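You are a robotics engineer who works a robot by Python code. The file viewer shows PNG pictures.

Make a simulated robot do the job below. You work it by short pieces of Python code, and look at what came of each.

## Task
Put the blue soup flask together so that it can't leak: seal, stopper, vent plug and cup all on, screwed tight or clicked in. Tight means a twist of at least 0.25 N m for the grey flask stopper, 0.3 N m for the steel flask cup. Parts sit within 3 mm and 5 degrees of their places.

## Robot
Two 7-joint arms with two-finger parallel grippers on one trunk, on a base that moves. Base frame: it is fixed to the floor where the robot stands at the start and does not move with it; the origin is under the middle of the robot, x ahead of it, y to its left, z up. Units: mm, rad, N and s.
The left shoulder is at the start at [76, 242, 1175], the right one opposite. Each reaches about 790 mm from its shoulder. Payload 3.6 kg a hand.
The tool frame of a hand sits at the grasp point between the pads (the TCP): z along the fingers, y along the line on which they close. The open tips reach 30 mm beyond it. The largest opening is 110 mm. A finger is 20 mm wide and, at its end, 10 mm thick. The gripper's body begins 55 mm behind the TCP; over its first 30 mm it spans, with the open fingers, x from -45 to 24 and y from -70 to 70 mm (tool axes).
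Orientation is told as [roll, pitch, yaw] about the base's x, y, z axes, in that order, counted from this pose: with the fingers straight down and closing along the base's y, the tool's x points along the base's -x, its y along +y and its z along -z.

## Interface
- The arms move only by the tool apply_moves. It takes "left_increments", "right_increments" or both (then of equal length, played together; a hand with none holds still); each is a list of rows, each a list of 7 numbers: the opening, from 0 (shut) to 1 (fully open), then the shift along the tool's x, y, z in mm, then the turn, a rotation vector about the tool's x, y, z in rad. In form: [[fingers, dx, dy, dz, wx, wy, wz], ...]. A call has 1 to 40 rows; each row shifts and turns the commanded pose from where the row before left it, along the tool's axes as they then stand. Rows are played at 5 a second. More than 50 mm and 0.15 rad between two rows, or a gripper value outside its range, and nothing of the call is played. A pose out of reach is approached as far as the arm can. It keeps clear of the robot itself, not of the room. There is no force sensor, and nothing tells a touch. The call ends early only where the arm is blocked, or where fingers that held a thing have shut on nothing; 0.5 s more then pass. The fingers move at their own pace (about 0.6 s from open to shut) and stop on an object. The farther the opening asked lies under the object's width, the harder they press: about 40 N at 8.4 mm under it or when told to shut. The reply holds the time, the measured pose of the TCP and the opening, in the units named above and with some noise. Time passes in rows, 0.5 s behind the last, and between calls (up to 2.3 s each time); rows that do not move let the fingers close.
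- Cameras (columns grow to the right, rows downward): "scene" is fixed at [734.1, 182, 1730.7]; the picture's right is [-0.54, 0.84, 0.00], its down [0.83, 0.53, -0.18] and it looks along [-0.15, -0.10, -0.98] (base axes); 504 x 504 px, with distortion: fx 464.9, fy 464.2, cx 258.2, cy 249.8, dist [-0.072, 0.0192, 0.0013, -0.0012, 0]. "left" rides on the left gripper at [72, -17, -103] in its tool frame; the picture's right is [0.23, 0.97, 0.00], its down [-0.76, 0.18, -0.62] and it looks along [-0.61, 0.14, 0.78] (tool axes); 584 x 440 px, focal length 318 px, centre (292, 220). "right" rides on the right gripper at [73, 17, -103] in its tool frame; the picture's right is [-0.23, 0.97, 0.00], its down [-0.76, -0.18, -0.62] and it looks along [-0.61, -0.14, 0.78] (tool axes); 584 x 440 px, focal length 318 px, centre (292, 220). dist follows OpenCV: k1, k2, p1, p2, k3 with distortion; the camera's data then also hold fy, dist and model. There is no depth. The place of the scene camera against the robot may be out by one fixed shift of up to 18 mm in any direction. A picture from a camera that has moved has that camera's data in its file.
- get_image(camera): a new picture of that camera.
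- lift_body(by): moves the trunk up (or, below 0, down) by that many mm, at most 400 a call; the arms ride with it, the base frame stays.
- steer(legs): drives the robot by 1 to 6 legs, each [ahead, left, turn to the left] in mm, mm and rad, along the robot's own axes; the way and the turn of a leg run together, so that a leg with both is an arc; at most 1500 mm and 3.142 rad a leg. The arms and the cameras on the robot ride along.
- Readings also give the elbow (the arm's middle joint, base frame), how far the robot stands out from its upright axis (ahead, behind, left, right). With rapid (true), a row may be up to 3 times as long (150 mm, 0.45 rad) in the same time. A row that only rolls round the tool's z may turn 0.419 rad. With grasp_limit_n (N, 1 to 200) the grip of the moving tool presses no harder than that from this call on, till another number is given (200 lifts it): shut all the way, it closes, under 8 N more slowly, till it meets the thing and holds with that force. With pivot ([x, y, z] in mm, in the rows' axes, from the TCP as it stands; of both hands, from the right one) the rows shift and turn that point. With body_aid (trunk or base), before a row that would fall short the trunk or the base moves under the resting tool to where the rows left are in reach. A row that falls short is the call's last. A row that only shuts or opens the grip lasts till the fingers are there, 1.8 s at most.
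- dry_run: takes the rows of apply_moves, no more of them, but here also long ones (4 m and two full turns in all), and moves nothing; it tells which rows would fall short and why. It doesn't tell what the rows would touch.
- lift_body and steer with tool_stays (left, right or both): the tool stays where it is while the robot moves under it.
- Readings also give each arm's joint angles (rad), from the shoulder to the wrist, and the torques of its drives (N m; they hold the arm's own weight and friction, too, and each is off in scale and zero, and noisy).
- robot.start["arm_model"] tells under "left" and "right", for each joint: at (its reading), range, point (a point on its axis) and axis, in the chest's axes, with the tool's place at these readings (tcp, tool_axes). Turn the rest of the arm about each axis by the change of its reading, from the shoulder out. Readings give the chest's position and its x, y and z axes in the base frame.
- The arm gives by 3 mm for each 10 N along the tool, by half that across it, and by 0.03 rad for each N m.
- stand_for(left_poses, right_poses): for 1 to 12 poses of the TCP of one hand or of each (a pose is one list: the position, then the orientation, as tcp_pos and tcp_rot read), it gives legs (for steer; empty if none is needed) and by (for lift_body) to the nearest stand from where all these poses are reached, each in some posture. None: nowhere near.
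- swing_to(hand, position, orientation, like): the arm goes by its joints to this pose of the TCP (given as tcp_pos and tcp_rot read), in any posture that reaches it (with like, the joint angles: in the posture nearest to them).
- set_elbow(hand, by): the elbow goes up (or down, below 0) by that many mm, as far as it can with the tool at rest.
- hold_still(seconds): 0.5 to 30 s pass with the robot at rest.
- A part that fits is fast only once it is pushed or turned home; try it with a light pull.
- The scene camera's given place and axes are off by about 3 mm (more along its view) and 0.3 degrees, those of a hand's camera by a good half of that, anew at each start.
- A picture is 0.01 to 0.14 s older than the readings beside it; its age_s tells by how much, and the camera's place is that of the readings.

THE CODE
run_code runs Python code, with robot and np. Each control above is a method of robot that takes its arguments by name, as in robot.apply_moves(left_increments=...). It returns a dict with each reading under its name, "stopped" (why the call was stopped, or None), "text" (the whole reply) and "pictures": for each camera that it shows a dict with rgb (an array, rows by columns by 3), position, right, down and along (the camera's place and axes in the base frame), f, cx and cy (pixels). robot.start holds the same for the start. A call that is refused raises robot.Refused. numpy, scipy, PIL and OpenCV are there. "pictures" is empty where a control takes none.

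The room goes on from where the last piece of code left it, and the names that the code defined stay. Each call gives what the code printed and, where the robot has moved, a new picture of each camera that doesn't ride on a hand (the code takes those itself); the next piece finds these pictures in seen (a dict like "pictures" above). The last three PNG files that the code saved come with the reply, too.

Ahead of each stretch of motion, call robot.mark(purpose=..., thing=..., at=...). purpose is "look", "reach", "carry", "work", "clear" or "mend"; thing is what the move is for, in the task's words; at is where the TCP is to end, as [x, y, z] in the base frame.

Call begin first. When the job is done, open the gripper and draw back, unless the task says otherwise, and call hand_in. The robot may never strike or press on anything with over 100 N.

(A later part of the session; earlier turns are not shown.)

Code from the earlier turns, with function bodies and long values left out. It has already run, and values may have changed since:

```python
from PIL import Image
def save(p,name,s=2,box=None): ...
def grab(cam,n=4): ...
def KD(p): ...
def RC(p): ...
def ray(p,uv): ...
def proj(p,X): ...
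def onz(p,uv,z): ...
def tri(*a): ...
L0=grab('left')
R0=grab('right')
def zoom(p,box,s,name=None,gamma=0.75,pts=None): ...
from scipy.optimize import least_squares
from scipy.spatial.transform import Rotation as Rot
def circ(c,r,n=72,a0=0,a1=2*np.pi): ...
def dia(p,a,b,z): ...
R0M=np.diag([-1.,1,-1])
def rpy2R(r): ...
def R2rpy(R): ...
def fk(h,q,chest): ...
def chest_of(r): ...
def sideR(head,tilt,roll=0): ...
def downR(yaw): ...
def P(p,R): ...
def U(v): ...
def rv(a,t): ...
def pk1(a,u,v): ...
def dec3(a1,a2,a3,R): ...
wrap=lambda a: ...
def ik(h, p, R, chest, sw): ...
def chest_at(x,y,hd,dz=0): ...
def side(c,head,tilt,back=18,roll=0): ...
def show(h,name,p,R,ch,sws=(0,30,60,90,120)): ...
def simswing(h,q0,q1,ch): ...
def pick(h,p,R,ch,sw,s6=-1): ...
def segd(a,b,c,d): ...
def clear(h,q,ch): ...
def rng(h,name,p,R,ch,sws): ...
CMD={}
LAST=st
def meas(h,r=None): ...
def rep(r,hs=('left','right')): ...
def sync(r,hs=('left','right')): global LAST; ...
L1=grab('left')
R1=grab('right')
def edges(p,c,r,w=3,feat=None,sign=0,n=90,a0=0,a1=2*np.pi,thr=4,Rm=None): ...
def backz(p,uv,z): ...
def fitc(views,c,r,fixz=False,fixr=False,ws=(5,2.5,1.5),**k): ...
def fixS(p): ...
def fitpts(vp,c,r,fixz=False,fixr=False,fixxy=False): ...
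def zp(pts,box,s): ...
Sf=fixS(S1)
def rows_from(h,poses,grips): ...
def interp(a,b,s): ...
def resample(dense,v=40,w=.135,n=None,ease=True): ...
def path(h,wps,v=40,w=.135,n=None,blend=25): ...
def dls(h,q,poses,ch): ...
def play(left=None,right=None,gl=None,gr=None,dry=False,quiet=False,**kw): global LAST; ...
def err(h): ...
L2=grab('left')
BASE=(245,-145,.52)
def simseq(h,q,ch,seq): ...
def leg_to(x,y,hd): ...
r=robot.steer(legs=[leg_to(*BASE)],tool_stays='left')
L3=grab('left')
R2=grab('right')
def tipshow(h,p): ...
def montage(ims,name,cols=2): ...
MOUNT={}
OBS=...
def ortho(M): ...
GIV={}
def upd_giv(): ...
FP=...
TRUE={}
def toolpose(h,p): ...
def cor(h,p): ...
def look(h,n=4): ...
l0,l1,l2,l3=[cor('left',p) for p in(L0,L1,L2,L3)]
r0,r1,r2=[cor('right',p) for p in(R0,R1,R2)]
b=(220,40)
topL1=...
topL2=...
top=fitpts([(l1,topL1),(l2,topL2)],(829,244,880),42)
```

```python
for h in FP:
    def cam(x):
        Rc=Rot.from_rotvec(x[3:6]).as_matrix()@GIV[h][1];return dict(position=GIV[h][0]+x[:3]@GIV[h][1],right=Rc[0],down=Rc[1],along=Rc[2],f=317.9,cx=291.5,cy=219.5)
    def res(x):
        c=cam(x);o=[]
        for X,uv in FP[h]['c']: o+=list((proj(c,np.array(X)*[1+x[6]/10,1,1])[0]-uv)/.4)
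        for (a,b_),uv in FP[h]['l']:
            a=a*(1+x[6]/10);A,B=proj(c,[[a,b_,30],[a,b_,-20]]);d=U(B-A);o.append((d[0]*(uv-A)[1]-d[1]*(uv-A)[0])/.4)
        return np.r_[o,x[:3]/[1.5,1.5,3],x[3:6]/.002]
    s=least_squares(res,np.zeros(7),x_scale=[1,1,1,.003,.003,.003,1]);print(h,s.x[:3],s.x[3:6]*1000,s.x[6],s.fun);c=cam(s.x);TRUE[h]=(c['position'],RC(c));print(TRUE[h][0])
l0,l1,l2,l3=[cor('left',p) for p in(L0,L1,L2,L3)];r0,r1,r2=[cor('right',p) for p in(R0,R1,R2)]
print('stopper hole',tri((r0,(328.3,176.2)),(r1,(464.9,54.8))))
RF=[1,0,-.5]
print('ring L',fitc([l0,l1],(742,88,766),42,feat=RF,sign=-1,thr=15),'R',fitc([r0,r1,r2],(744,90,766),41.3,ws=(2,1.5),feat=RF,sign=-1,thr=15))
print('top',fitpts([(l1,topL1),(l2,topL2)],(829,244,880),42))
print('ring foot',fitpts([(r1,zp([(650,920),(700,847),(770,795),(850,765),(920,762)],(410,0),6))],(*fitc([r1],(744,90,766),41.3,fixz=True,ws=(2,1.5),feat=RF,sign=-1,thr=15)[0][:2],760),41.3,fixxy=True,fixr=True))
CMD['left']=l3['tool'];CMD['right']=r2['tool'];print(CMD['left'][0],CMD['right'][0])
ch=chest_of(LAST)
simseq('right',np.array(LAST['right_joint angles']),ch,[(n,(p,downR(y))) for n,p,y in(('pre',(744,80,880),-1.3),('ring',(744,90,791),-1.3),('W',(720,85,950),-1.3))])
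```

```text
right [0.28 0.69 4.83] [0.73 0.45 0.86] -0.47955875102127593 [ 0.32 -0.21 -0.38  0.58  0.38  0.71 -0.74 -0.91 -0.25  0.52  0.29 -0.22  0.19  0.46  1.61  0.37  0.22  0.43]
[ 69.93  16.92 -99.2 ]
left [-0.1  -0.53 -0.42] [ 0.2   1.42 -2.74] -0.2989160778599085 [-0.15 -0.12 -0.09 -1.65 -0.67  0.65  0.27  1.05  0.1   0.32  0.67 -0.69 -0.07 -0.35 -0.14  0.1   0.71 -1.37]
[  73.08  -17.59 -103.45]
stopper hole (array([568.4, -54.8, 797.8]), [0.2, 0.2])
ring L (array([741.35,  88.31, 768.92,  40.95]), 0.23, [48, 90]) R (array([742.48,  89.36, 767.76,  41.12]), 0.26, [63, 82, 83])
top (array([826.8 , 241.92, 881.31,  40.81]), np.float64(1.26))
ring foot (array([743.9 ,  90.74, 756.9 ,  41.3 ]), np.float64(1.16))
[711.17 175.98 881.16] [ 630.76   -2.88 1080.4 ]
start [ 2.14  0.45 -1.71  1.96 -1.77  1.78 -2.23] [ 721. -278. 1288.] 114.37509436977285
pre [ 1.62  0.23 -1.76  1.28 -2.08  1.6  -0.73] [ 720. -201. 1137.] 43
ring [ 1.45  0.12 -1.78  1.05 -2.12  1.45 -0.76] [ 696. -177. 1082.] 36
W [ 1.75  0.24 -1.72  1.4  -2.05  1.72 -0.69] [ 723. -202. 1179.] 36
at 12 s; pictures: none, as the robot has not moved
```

```python
FC=np.array([827.3,242.2,843])
g=side(FC,11,11,15);pg=side(FC,11,11,75)
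pl=path('left',[pg,g],v=28)
pr=path('right',[((743,85,875),downR(.9))],v=32)
print(len(pl),len(pr))
robot.mark(purpose='reach',thing='blue soup flask',at=[float(v) for v in g[0]])
play(left=pl,right=pr,gr=list(np.linspace(1,.9,len(pr))))
l4=look('left');r3=look('right');save(l4,'l.png');save(r3,'r.png')
print(l4['tool'][0]-CMD['left'][0],r3['tool'][0]-CMD['right'][0],clear('right',LAST['right_joint angles'],chest_of(LAST)))
```

```text
6 9
t 14.9 stopped None base [243.9, -147.1, 0.522] chest [294.2, -117.5, 1177.9]
left [812.1, 238.8, 845.0] [0.009, 1.377, -2.936] w 109.9 elb [344.3, 213.5, 924.6] 
   q [0.742, 0.134, -0.778, 1.134, 2.412, 0.358, 1.075] tq [18.08, -2.1, 3.57, 6.11, -0.14, -0.2, 0.04]
right [744.0, 85.3, 876.6] [-0.003, -0.003, 0.898] w 99.9 elb [717.0, -190.4, 1164.6] 
   q [1.724, 0.182, -1.941, 1.262, -1.876, 1.442, -2.868] tq [12.59, 0.85, 9.91, 0.53, 0.09, 0.13, -0.11]
   err left [-0.75 -0.59 -0.86] [-2.05  1.43  4.77]
   err right [1.  0.3 1.6] [ 0.48 -4.22 -2.  ]
[-1.06 -1.3  -0.86] [-0.84  0.18  0.55] 62.01225435548477
at 15 s; pictures: scene, l.png, r.png
```

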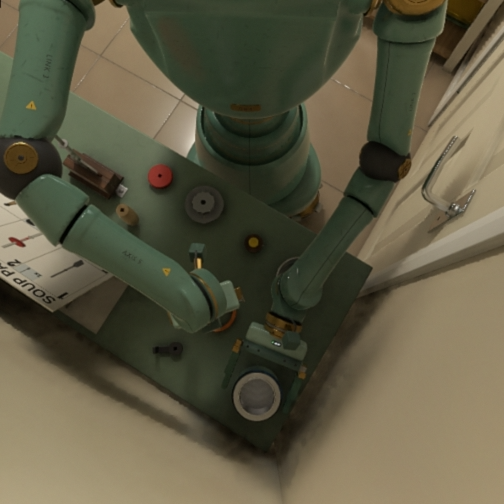

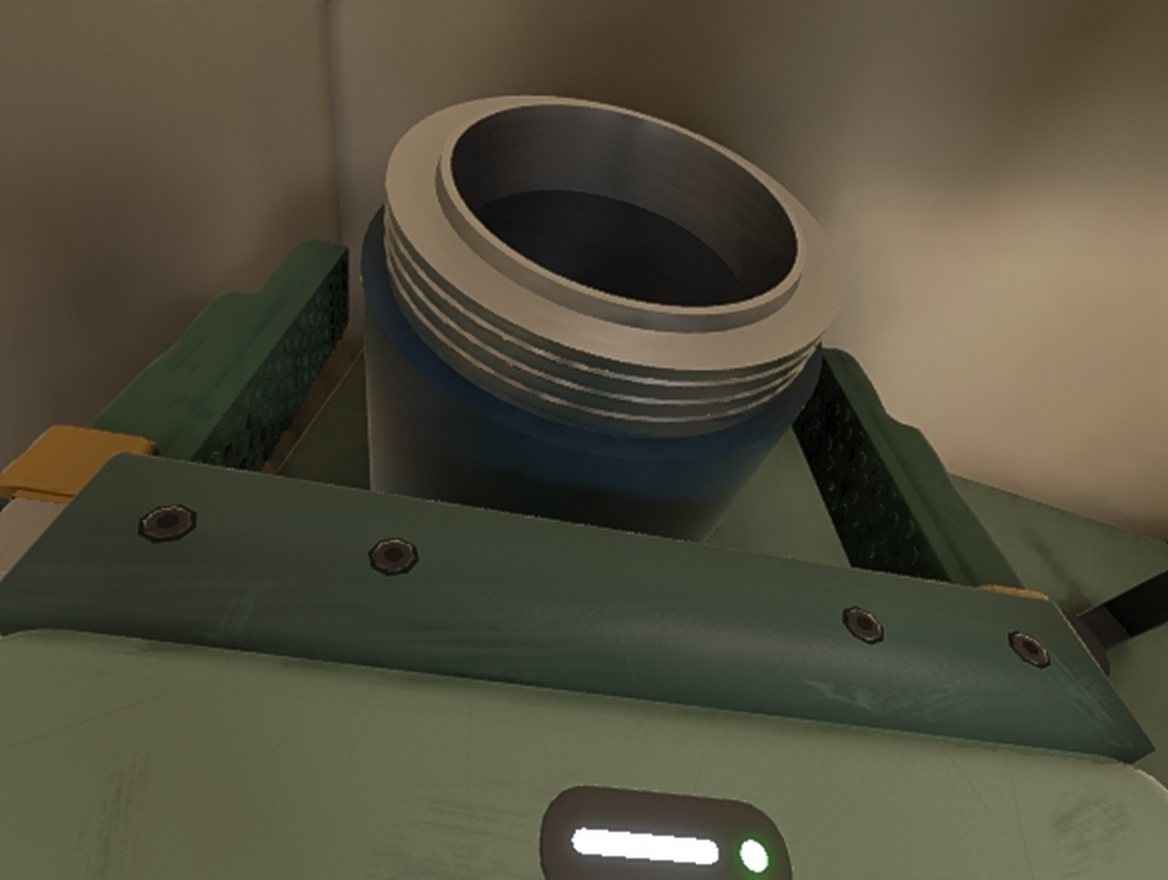

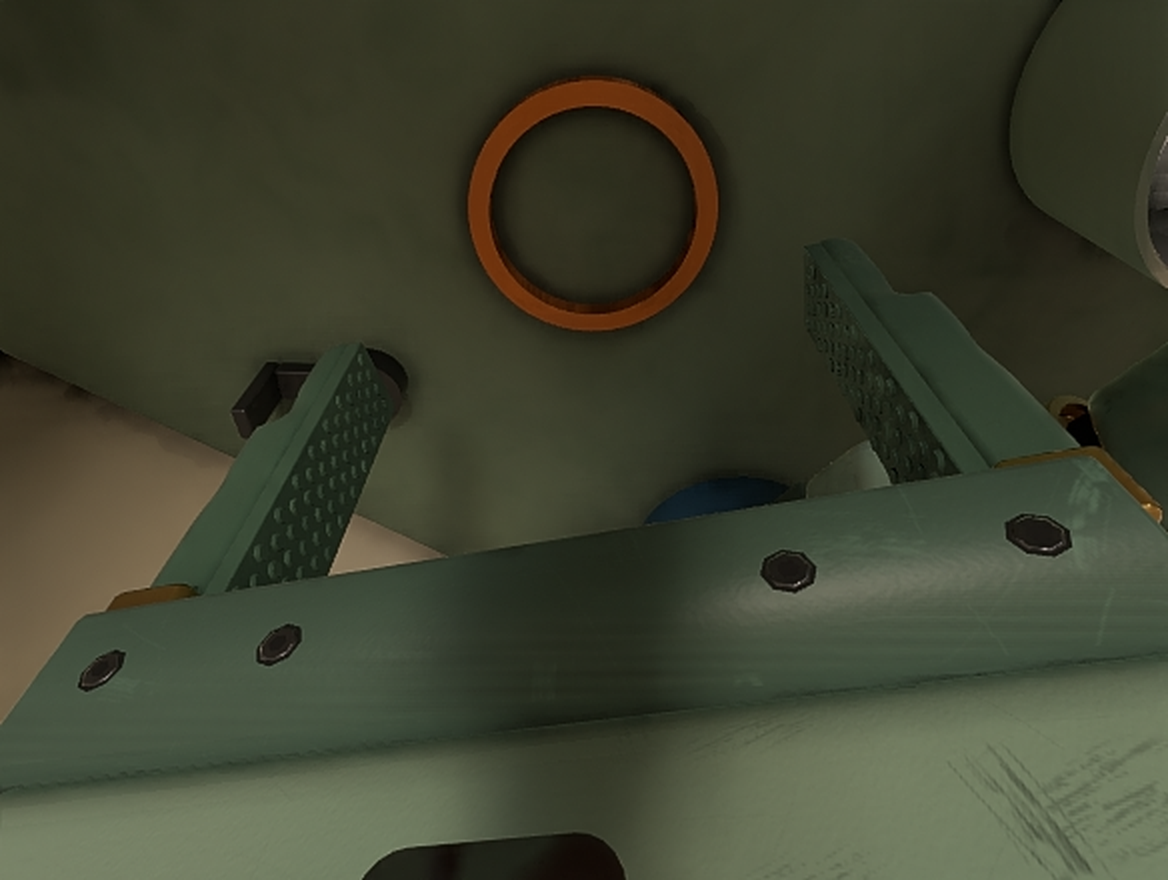

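```python
ro=fitc([r0,r1,r2,r3],(743,89.5,767),41.2,ws=(2.5,1.5),feat=RF,sign=-1,thr=12);ri=fitc([r0,r1,r2,r3],(743,89.5,767),34,ws=(2.5,1.5),feat=RF,sign=1,thr=12);print(ro,ri)
print(fitc([r3],ro[0][:3],41.2,fixz=True,ws=(2.5,1.5),feat=RF,sign=-1,thr=12),fitc([r3],ro[0][:3],34,fixz=True,ws=(2.5,1.5),feat=RF,sign=1,thr=12))
c=fitc([r3],ro[0][:3],34,fixz=True,ws=(2.5,1.5),feat=RF,sign=1,thr=12)[0]
zoom(r3,(225,25,370,175),7,'a.png',.55,pts=np.vstack([proj(r3,circ(c[:3]-[0,0,d],c[3])) for d in(0,8)]))
mo=fitc([l2,l3,l4],(827.3,242,885),30.5,ws=(5,2.5,1.5),sign=1,thr=8);print('mouth',mo)
print(fitc([l4],mo[0][:3],30.5,fixz=True,sign=1,thr=8), fitc([Sf],mo[0][:3],30.5,fixz=True,ws=(2,1),sign=1,thr=3),fitc([Sf],(*mo[0][:2],881),41,fixz=True,ws=(2,1),sign=-1,thr=3))
zoom(l4,(170,35,430,240),4.5,'b.png',pts=np.vstack([proj(l4,circ(mo[0][:3]-[0,0,d],r_)) for d,r_ in((0,mo[0][3]),(0,32.5),(3.5,41),(19,45))]))
pos,R=l4['tool'];print('flask in tool',R.T@(np.array([*mo[0][:2],843])-pos))
```

```text
(array([742.32,  89.18, 767.79,  40.92]), 0.36, [63, 83, 84, 89]) (array([742.09,  88.96, 768.21,  33.92]), 0.28, [65, 90, 88, 90])
(array([742.03,  88.85, 767.79,  40.55]), 0.06, [89]) (array([742.06,  88.87, 767.79,  33.79]), 0.06, [90])
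mouth (array([827.4 , 243.23, 883.63,  30.51]), 0.21, [89, 90, 90])
(array([827.35, 243.22, 883.63,  30.44]), 0.09, [90]) (array([828.97, 243.87, 883.63,  30.98]), 0.2, [88]) (array([828.25, 243.81, 881.  ,  41.74]), 0.17, [90])
flask in tool [ 1.13 -1.98 16.39]
at 15 s; pictures: a.png, b.png
```

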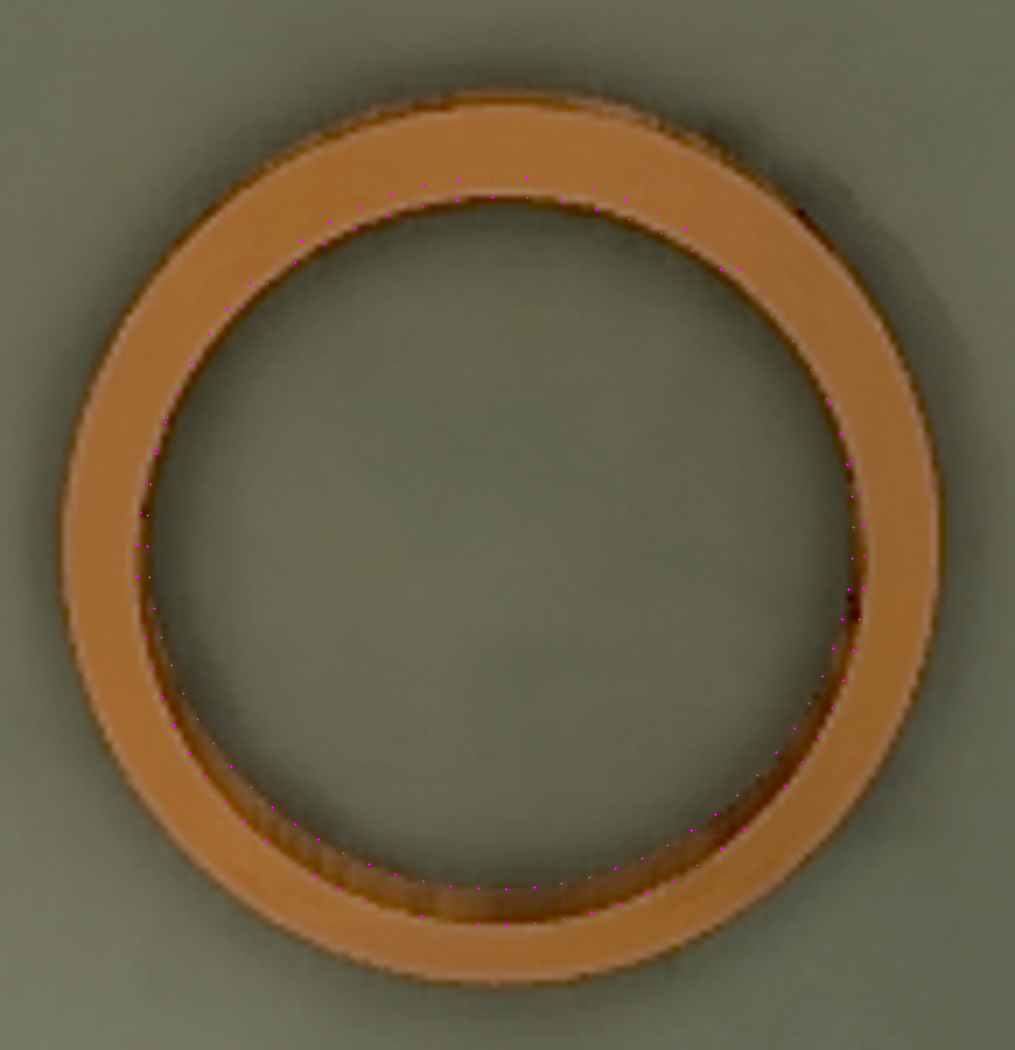

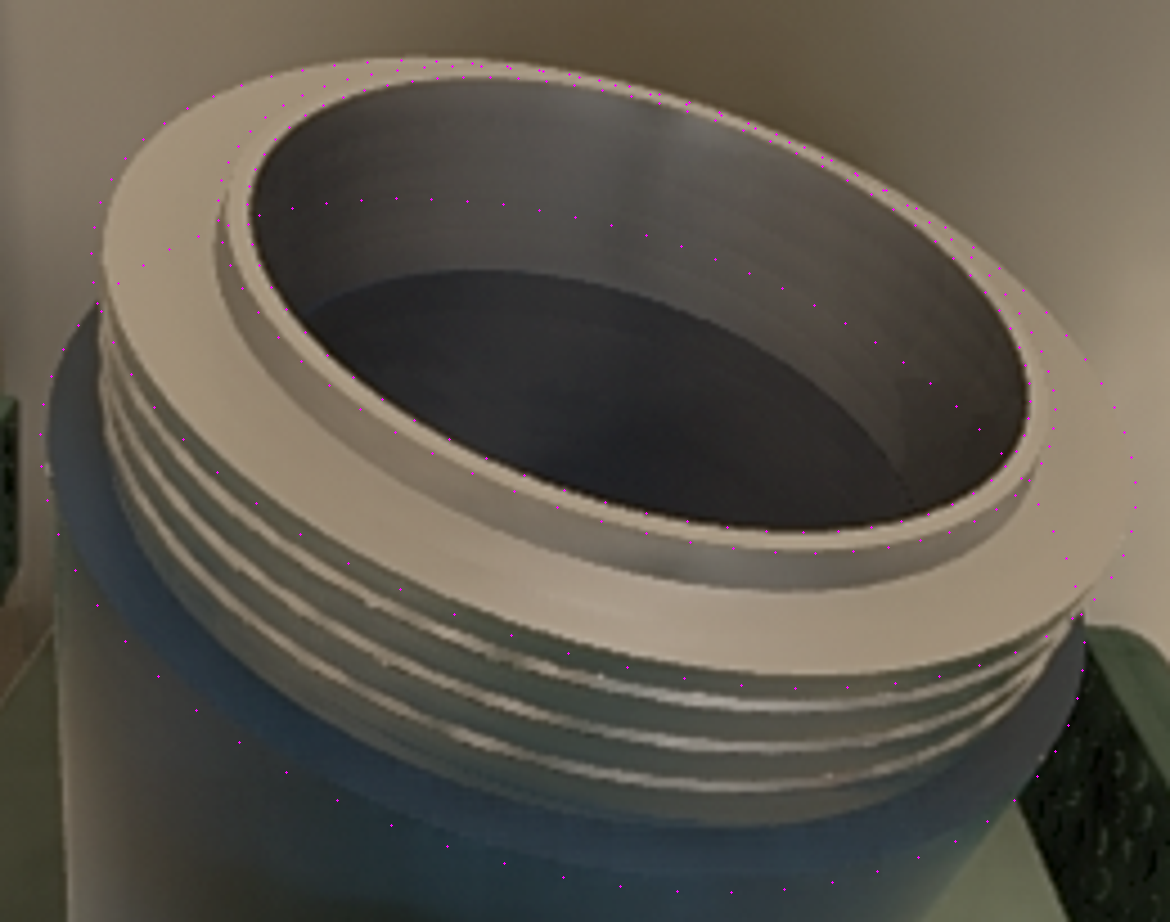

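```python
robot.mark(purpose='reach',thing='seal',at=[742.5,88.8,791.5])
gl_=(CMD['left'][0]+CMD['left'][1]@[0,-1.9,0],CMD['left'][1])
pr=path('right',[((742.8,88.7,791.3),downR(.9))],v=25)
play(left=[gl_],gl=[1,.9,.8,0],right=pr)
r4=look('right');l5=look('left');pos,R=r4['tool'];print(pos)
ri=fitc([r2,r3,r4],(742,89,767.7),33.8,ws=(4,2.5,1.5),feat=RF,sign=1,thr=12);print(ri,R.T@(ri[0][:3]-pos))
print(fitc([l5],mo[0][:3],30.5,fixz=True,sign=1,thr=8),l5['tool'][0])
save(r4,'r.png')
```

```text
t 16.9 stopped None base [243.9, -147.1, 0.522] chest [294.3, -117.4, 1177.9]
left [812.3, 241.2, 844.9] [0.012, 1.376, -2.94] w 91.5 elb [342.4, 219.6, 930.9] 
   q [0.749, 0.147, -0.791, 1.134, 2.435, 0.351, 1.075] tq [19.96, -1.83, 4.21, 6.43, -0.16, -0.28, 0.08]
right [743.6, 87.4, 791.6] [-0.003, -0.003, 0.898] w 99.9 elb [695.1, -171.1, 1111.3] 
   q [1.546, 0.105, -1.976, 1.075, -1.904, 1.312, -2.883] tq [12.98, 0.62, 8.93, 1.42, 0.0, 0.08, -0.06]
   err left [-0.18 -0.06 -0.96] [-2.81  2.3  -2.17]
   err right [ 0.8 -1.3  0.3] [ 0.48 -4.22 -2.  ]
[743.51  88.68 791.35]
(array([741.64,  88.61, 769.62,  33.58]), 0.19, [88, 90, 61]) [ 1.32  1.5  21.71]
(array([827.31, 245.08, 883.63,  30.22]), 0.07, [90]) [812.89 241.84 845.21]
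at 17 s; pictures: scene, r.png
```

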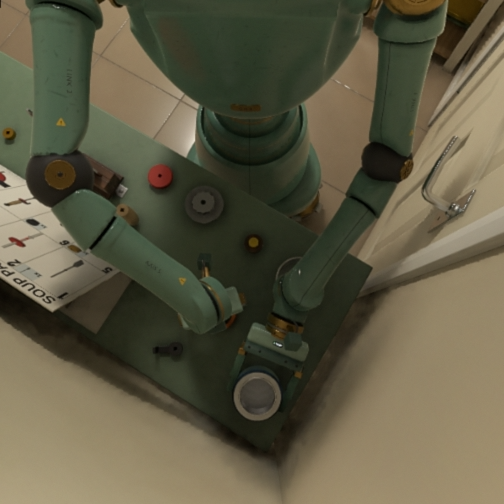

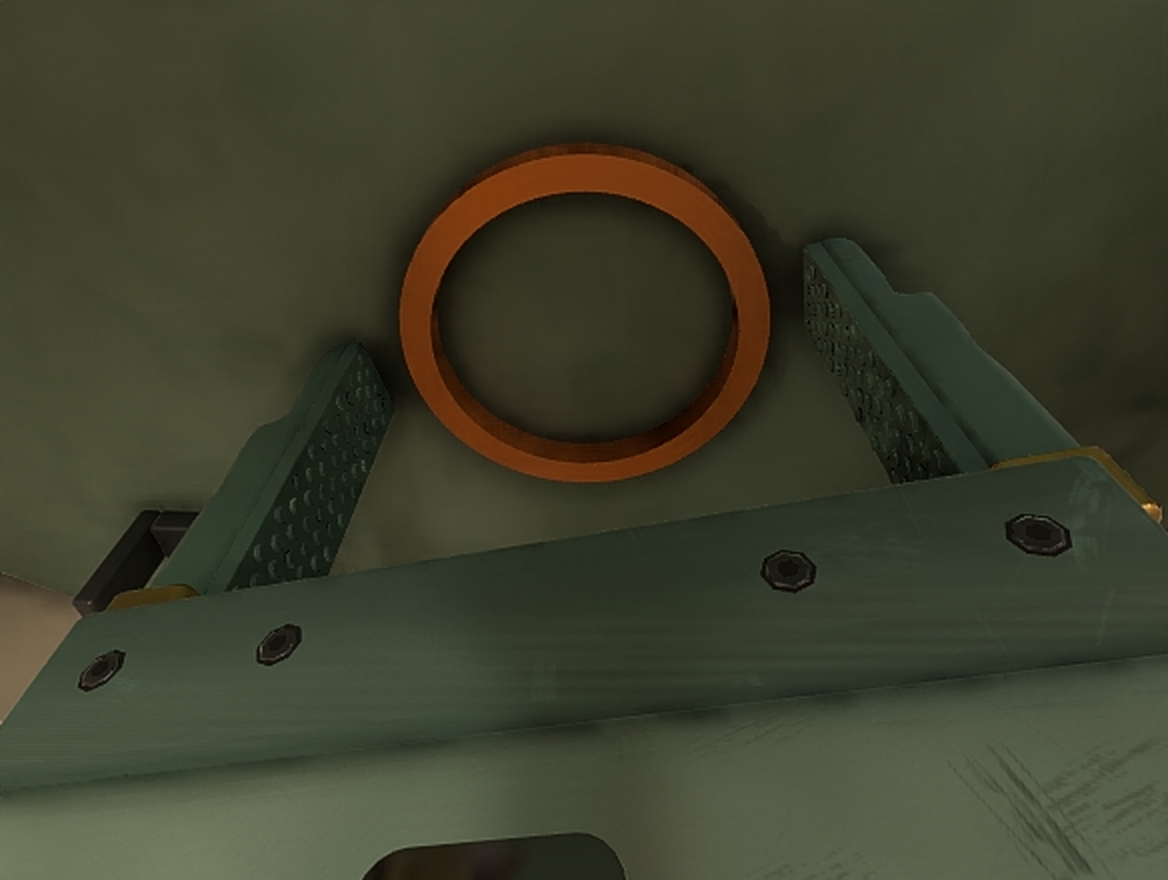

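```python
c=CMD['right'];tg=(c[0]+c[1]@[1.0,1.2,-.5],c[1])
play(right=[tg,tg,tg],gr=[.8,.68,.68])
assert 76<LAST['right_width']<85
robot.mark(purpose='carry',thing='seal',at=[720,85,950])
play(right=path('right',[((741,88,830),downR(.9)),((722,84,955),downR(.9))],v=42))
r5=look('right');pos,R=r5['tool'];print(pos)
def intool(p):
    pos,R=p['tool'];q=dict(p);F=R0M   # frame: tool axes turned so that z is up
    Rc=RC(p)@R@F;q.update(position=F@R.T@(p['position']-pos),right=Rc[0],down=Rc[1],along=Rc[2]);return q
print(fitc([intool(r5)],(0,0,-22),33.6,fixr=True,feat=RF,sign=1,thr=12),fitc([intool(r5)],(0,0,-22),40.5,fixz=True,feat=RF,sign=-1,thr=12))
save(r5,'r.png')
```

```text
t 17.8 stopped None base [243.9, -147.1, 0.522] chest [294.4, -117.4, 1177.9]
right [742.9, 87.8, 792.7] [-0.003, -0.001, 0.898] w 80.5 elb [702.3, -167.9, 1109.6] 
   q [1.548, 0.105, -1.976, 1.079, -1.904, 1.316, -2.882] tq [13.16, 0.27, 9.21, 0.95, 0.05, 0.13, -0.09]
   err right [ 1.66 -0.86  0.9 ] [-1.08 -2.97 -2.  ]
t 19.2 stopped None base [243.9, -147.1, 0.522] chest [294.2, -117.4, 1178.0]
right [721.1, 84.5, 956.5] [-0.002, 0.003, 0.899] w 80.5 elb [715.5, -199.4, 1216.9] 
   q [1.876, 0.218, -1.885, 1.408, -1.843, 1.576, -2.84] tq [12.58, 1.38, 10.31, -0.25, 0.13, 0.16, -0.13]
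   err right [-0.9  0.5  1.5] [-3.59  0.3  -1.  ]
[722.32  84.78 956.52]
(array([ -0.08,   0.06, -23.19,  33.6 ]), 0.04, [67]) (array([ -0.85,   0.33, -22.  ,  39.8 ]), 0.09, [65])
at 19 s; pictures: scene, r.png
```

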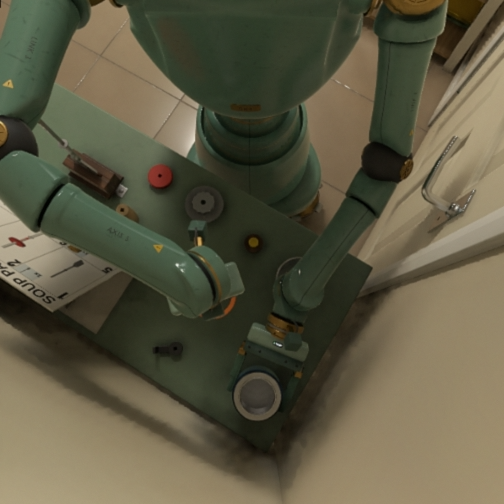

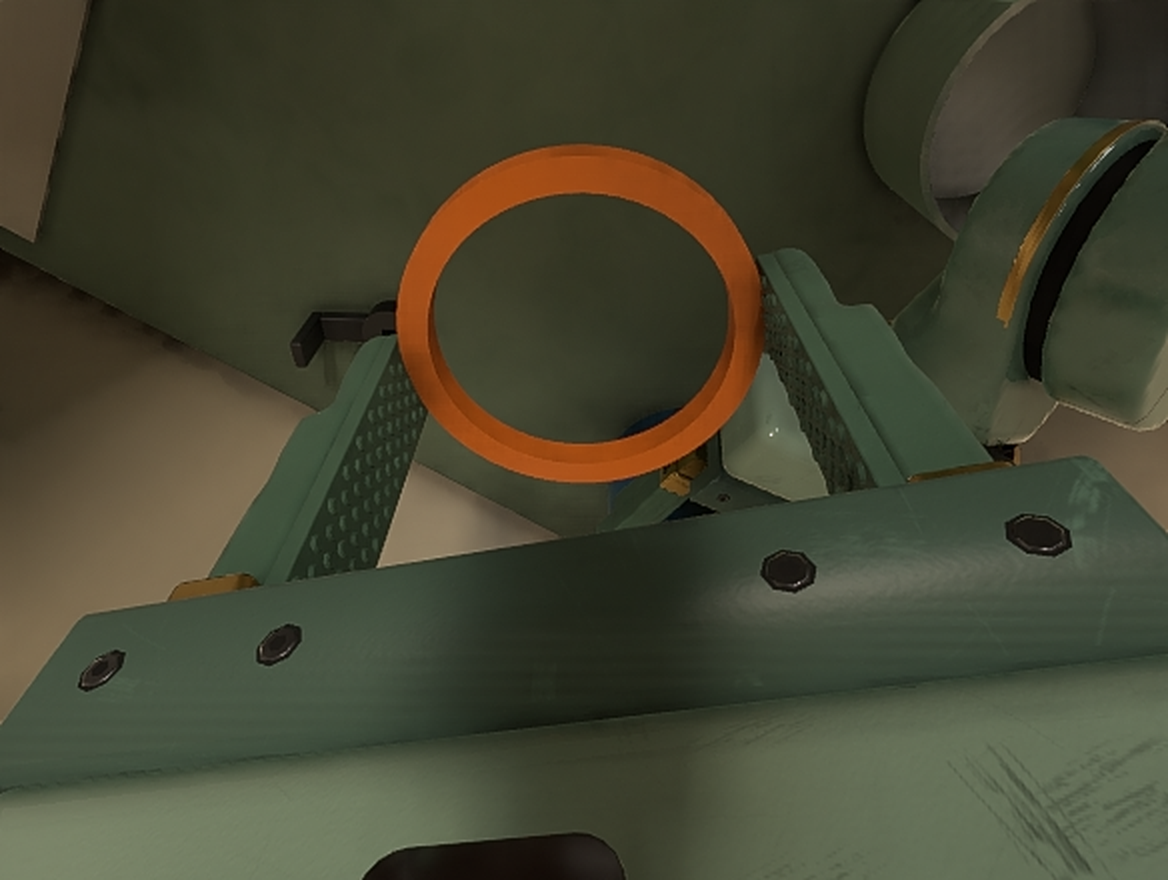

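```python
c=CMD['left'];F0=np.array([827.3,245,0])
def held(xy,dz,dh):
    Rz=rv([0,0,1],np.radians(dh));return Rz@(c[0]-F0)+[xy[0],xy[1],dz],Rz@c[1]
HOLD=held((722,85),0,-5)
robot.mark(purpose='carry',thing='blue soup flask',at=[float(v) for v in HOLD[0]])
pl=path('left',[held((826,244),20,0),held((747,160),22,-3),held((722,85),14,-5),held((722,85),4,-5)],v=26,blend=20)+[HOLD]
play(left=pl)
l6=look('left');r6=look('right');save(l6,'l.png');save(r6,'r.png')
print(l6['tool'][0]-HOLD[0],Rot.from_matrix(l6['tool'][1]@HOLD[1].T).as_rotvec()*1000)
print(fitc([l6],(722,85,883.6),30.5,fixz=True,sign=1,thr=8))
```

```text
t 21.8 stopped None base [243.9, -147.1, 0.522] chest [294.3, -117.4, 1178.0]
left [707.3, 81.8, 846.6] [-0.001, 1.376, -3.043] w 91.5 elb [258.8, 183.6, 877.0] 
   q [0.417, 0.19, -0.96, 1.695, 2.215, 0.731, 0.895] tq [12.99, -4.21, 3.53, 7.42, -0.69, -0.49, -0.07]
   err left [ 0.39 -0.76  0.74] [-0.09  2.82 -5.15]
[-1.96 -0.19  2.38] [ 1.18  2.11 -1.81]
(array([725.56,  83.91, 883.6 ,  31.94]), 0.13, [90])
at 22 s; pictures: scene, l.png, r.png
```

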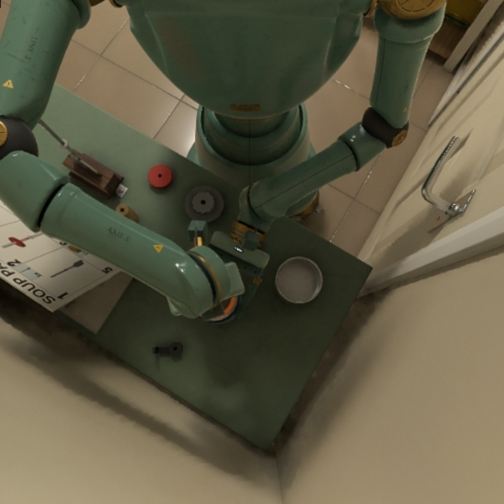

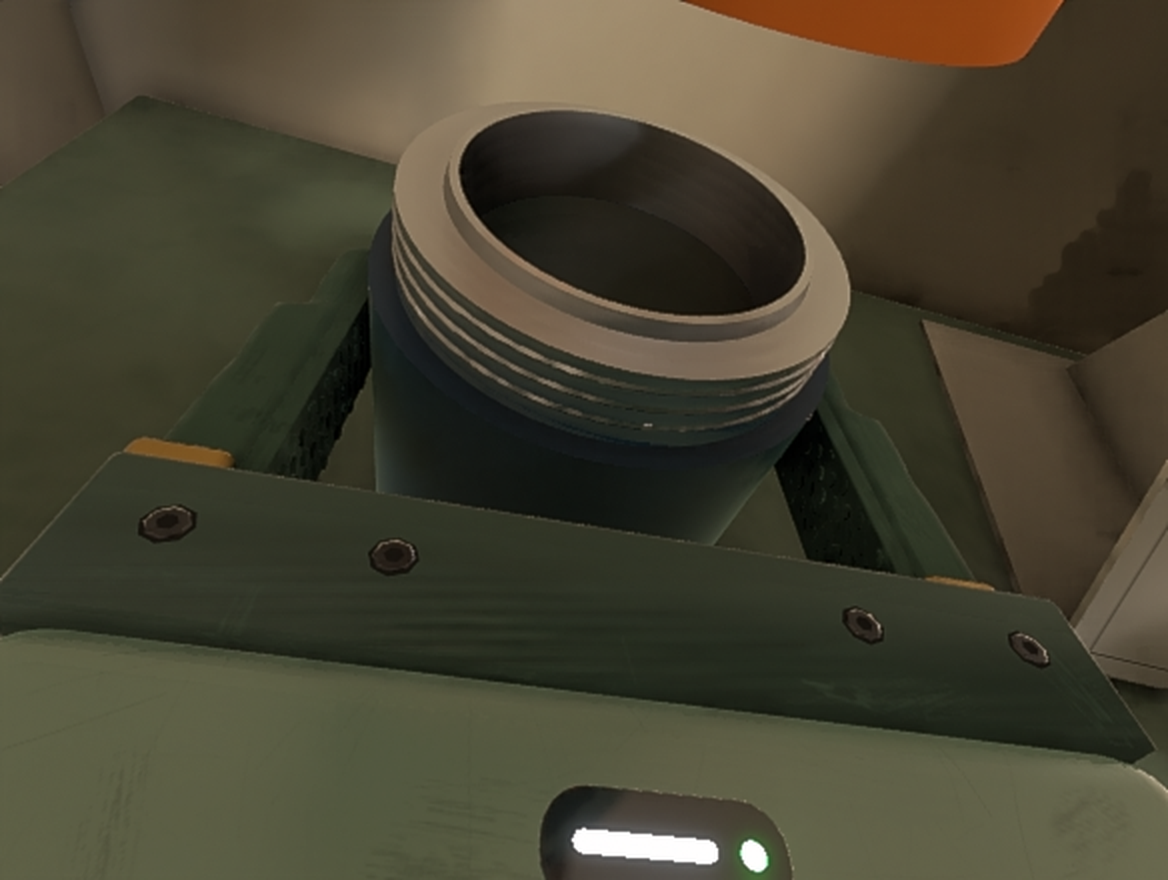

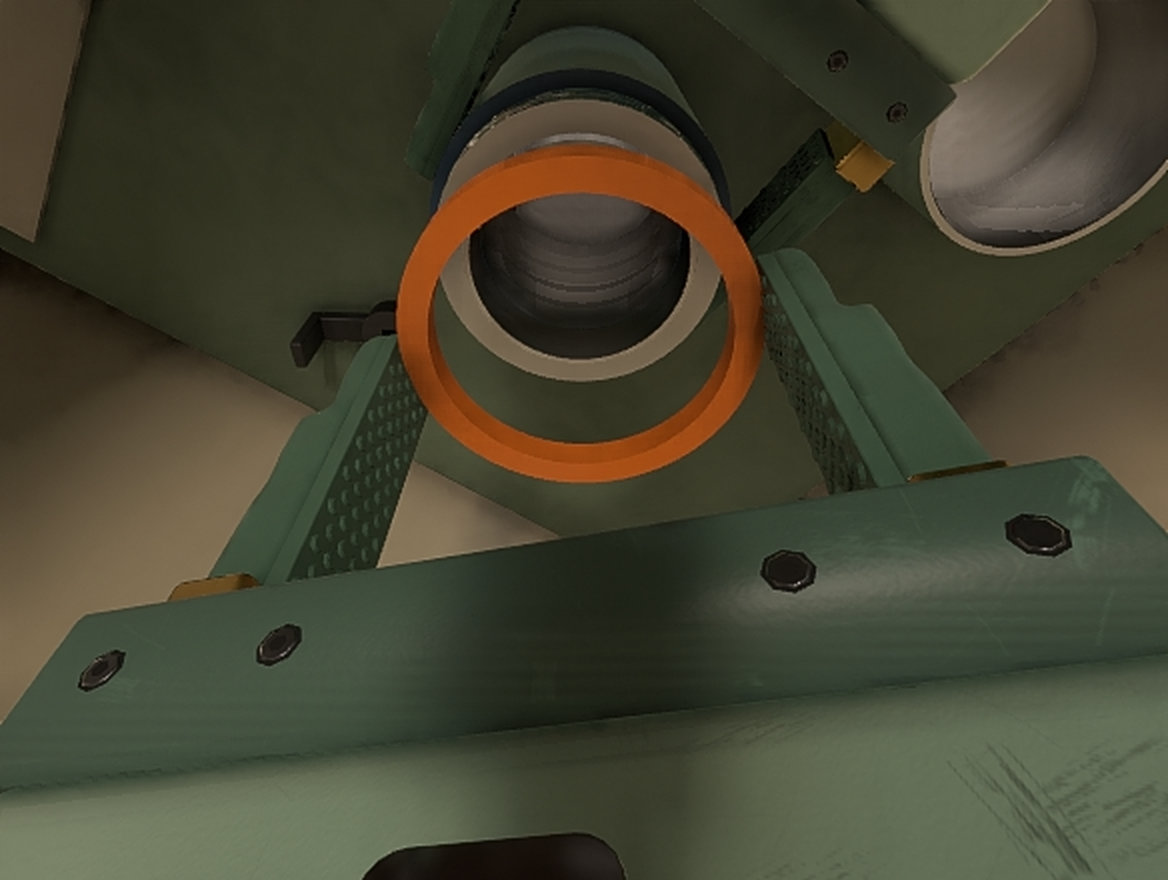

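```python
ch=chest_of(LAST)
for h,q,t,p in(('left',[0.742,0.134,-0.778,1.134,2.412,0.358,1.075],[812.1,238.8,845.0],l4),('left',[0.749,0.147,-0.791,1.134,2.435,0.351,1.075],[812.3,241.2,844.9],l5),('left',LAST['left_joint angles'],LAST['left_tcp_pos'],l6),
 ('right',[1.724,0.182,-1.941,1.262,-1.876,1.442,-2.868],[744.0,85.3,876.6],r3),('right',[1.546,0.105,-1.976,1.075,-1.904,1.312,-2.883],[743.6,87.4,791.6],r4),('right',[1.876,0.218,-1.885,1.408,-1.843,1.576,-2.84],[721.1,84.5,956.5],r5),('right',LAST['right_joint angles'],LAST['right_tcp_pos'],r6)):
    print(h,'fk',fk(h,q,ch)[0],'tcp',t,'cam',p['tool'][0])
for z in(883,885,887):
    print(z,fitc([r6],(722,85,z),30.5,fixz=True,ws=(4,2,1.5),feat=[0,0,1],sign=1,thr=15),fitc([l6],(722,85,z),30.5,fixz=True,ws=(8,4,2,1.5),sign=1,thr=8))
```

```text
left fk [812.56 239.15 846.43] tcp [812.1, 238.8, 845.0] cam [811.79 238.09 845.01]
left fk [811.73 241.43 845.5 ] tcp [812.3, 241.2, 844.9] cam [812.89 241.84 845.21]
left fk [705.69  81.27 848.59] tcp [707.3, 81.8, 846.6] cam [704.95  82.37 848.24]
right fk [743.    84.55 877.14] tcp [744.0, 85.3, 876.6] cam [742.16  85.18 875.55]
right fk [742.32  87.59 791.38] tcp [743.6, 87.4, 791.6] cam [743.51  88.68 791.35]
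right fk [721.15  83.45 956.42] tcp [721.1, 84.5, 956.5] cam [722.32  84.78 956.52]
right fk [720.5   83.35 956.3 ] tcp [721.1, 84.4, 956.4] cam [722.36  84.71 956.36]
883 (array([723.56,  84.75, 883.  ,  31.97]), 0.2, [60]) (array([726.72,  83.84, 883.  ,  32.28]), 0.13, [90])
885 (array([722.88,  84.28, 885.  ,  31.59]), 0.21, [59]) (array([722.84,  84.08, 885.  ,  31.14]), 0.12, [90])
887 (array([722.89,  84.19, 887.  ,  30.65]), 0.06, [57]) (array([718.96,  84.33, 887.  ,  30.01]), 0.12, [90])
at 22 s; pictures: none, as the robot has not moved
```

```python
robot.mark(purpose='carry',thing='seal',at=[722,84,912])
HOLD=(HOLD[0]+[0,0,-3.0],HOLD[1])
play(left=[HOLD],right=path('right',[((722,83.8,921),downR(.9))],v=18))
l7=look('left');r7=look('right');save(l7,'l.png');zoom(r7,(170,50,410,260),5,'r.png')
def best(h,p): return (p['tool'][0]+meas(h)[0]+fk(h,LAST[h+'_joint angles'],chest_of(LAST))[0])/3
print(l7['tool'][0],best('left',l7),r7['tool'][0],best('right',r7))
print(fitc([l7],(722,85,883.6),30.6,fixr=True,ws=(8,4,2,1.5),sign=1,thr=8))
print(fitc([intool(r7)],(0,0,-38),30.6,fixr=True,ws=(4,2,1.5),feat=[0,0,1],sign=1,thr=15),fitc([intool(r7)],(0,0,-23),33.6,fixr=True,feat=RF,sign=1,thr=12))
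```

```text
t 22.9 stopped None base [243.9, -147.1, 0.522] chest [294.0, -117.5, 1178.1]
left [706.6, 81.7, 845.3] [0.011, 1.377, -3.029] w 91.5 elb [256.9, 180.4, 876.9] 
   q [0.415, 0.187, -0.956, 1.684, 2.208, 0.721, 0.908] tq [10.1, -2.62, 1.1, 6.13, 0.02, -0.12, -0.08]
right [721.5, 83.8, 920.9] [-0.002, 0.003, 0.899] w 80.5 elb [717.6, -192.9, 1192.0] 
   q [1.812, 0.209, -1.908, 1.391, -1.871, 1.517, -2.813] tq [12.32, 1.85, 10.36, 0.16, -0.02, 0.01, -0.11]
   err left [-0.31 -0.86  2.44] [-2.29  1.57 -2.92]
   err right [-0.5  0.  -0.1] [-3.59  0.3  -1.  ]
[706.47  82.69 844.88] [706.46  82.2  845.5 ] [722.32  84.41 920.62] [721.68  83.64 921.1 ]
(array([718.61,  85.32, 884.18,  30.6 ]), 0.15, [43])
(array([  1.22,  -0.42, -37.02,  30.6 ]), 0.06, [65]) (array([ -0.08,   0.06, -23.3 ,  33.6 ]), 0.06, [89])
at 23 s; pictures: scene, l.png, r.png
```

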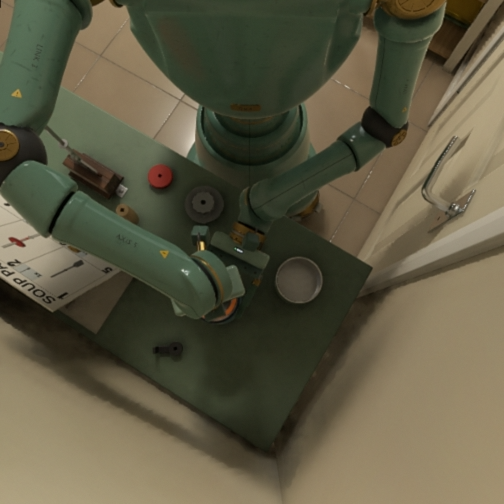

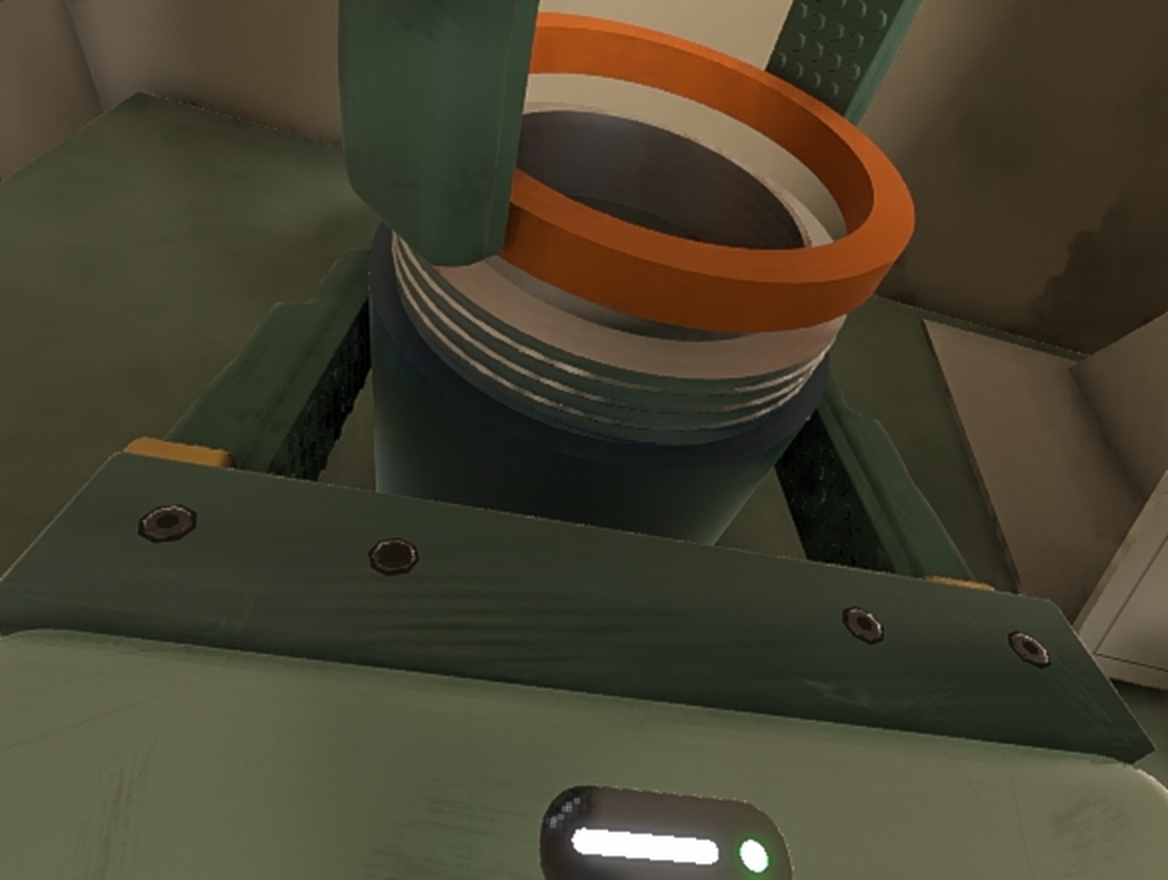

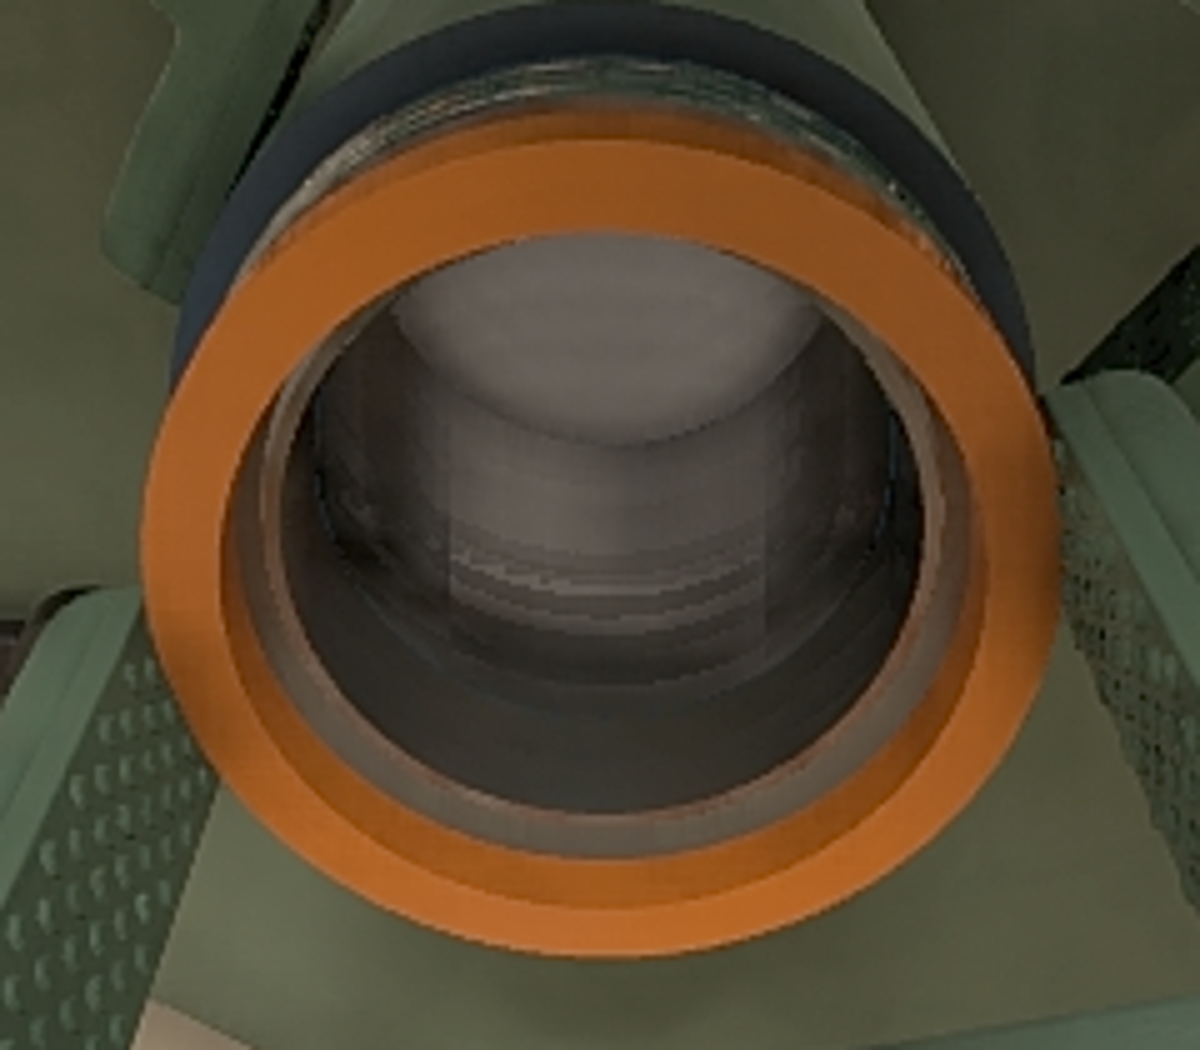

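```python
l7m=dict(l7);l7m['rgb']=l6['rgb']
m=fitc([l7m,r7],(722.5,85,883.5),30.6,ws=(5,3,1.5),feat=[0,0,1],sign=1,thr=12);print('mouth',m)
g=fitc([l7,r7],(722.3,84.4,897.3),33.6,ws=(5,3,1.5),sign=0,thr=4);print('ring in',g)
g2=fitc([l7,r7],g[0][:3],40.4,ws=(2.5,1.5),sign=0,thr=4);print('ring out',g2)
zoom(l7,(180,0,470,230),4,'a.png',pts=np.vstack([proj(l7,circ(x[0][:3],x[0][3])) for x in(m,g,g2)]))
zoom(r7,(170,50,410,260),5,'r.png',pts=np.vstack([proj(r7,circ(x[0][:3],x[0][3])) for x in(m,g,g2)]))
```

```text
mouth (array([723.77,  84.87, 881.95,  31.26]), 0.19, [76, 56])
ring in (array([722.61,  84.59, 896.41,  33.85]), 0.11, [47, 84])
ring out (array([722.64,  84.67, 896.33,  40.5 ]), 0.13, [38, 83])
at 23 s; pictures: a.png, r.png
```

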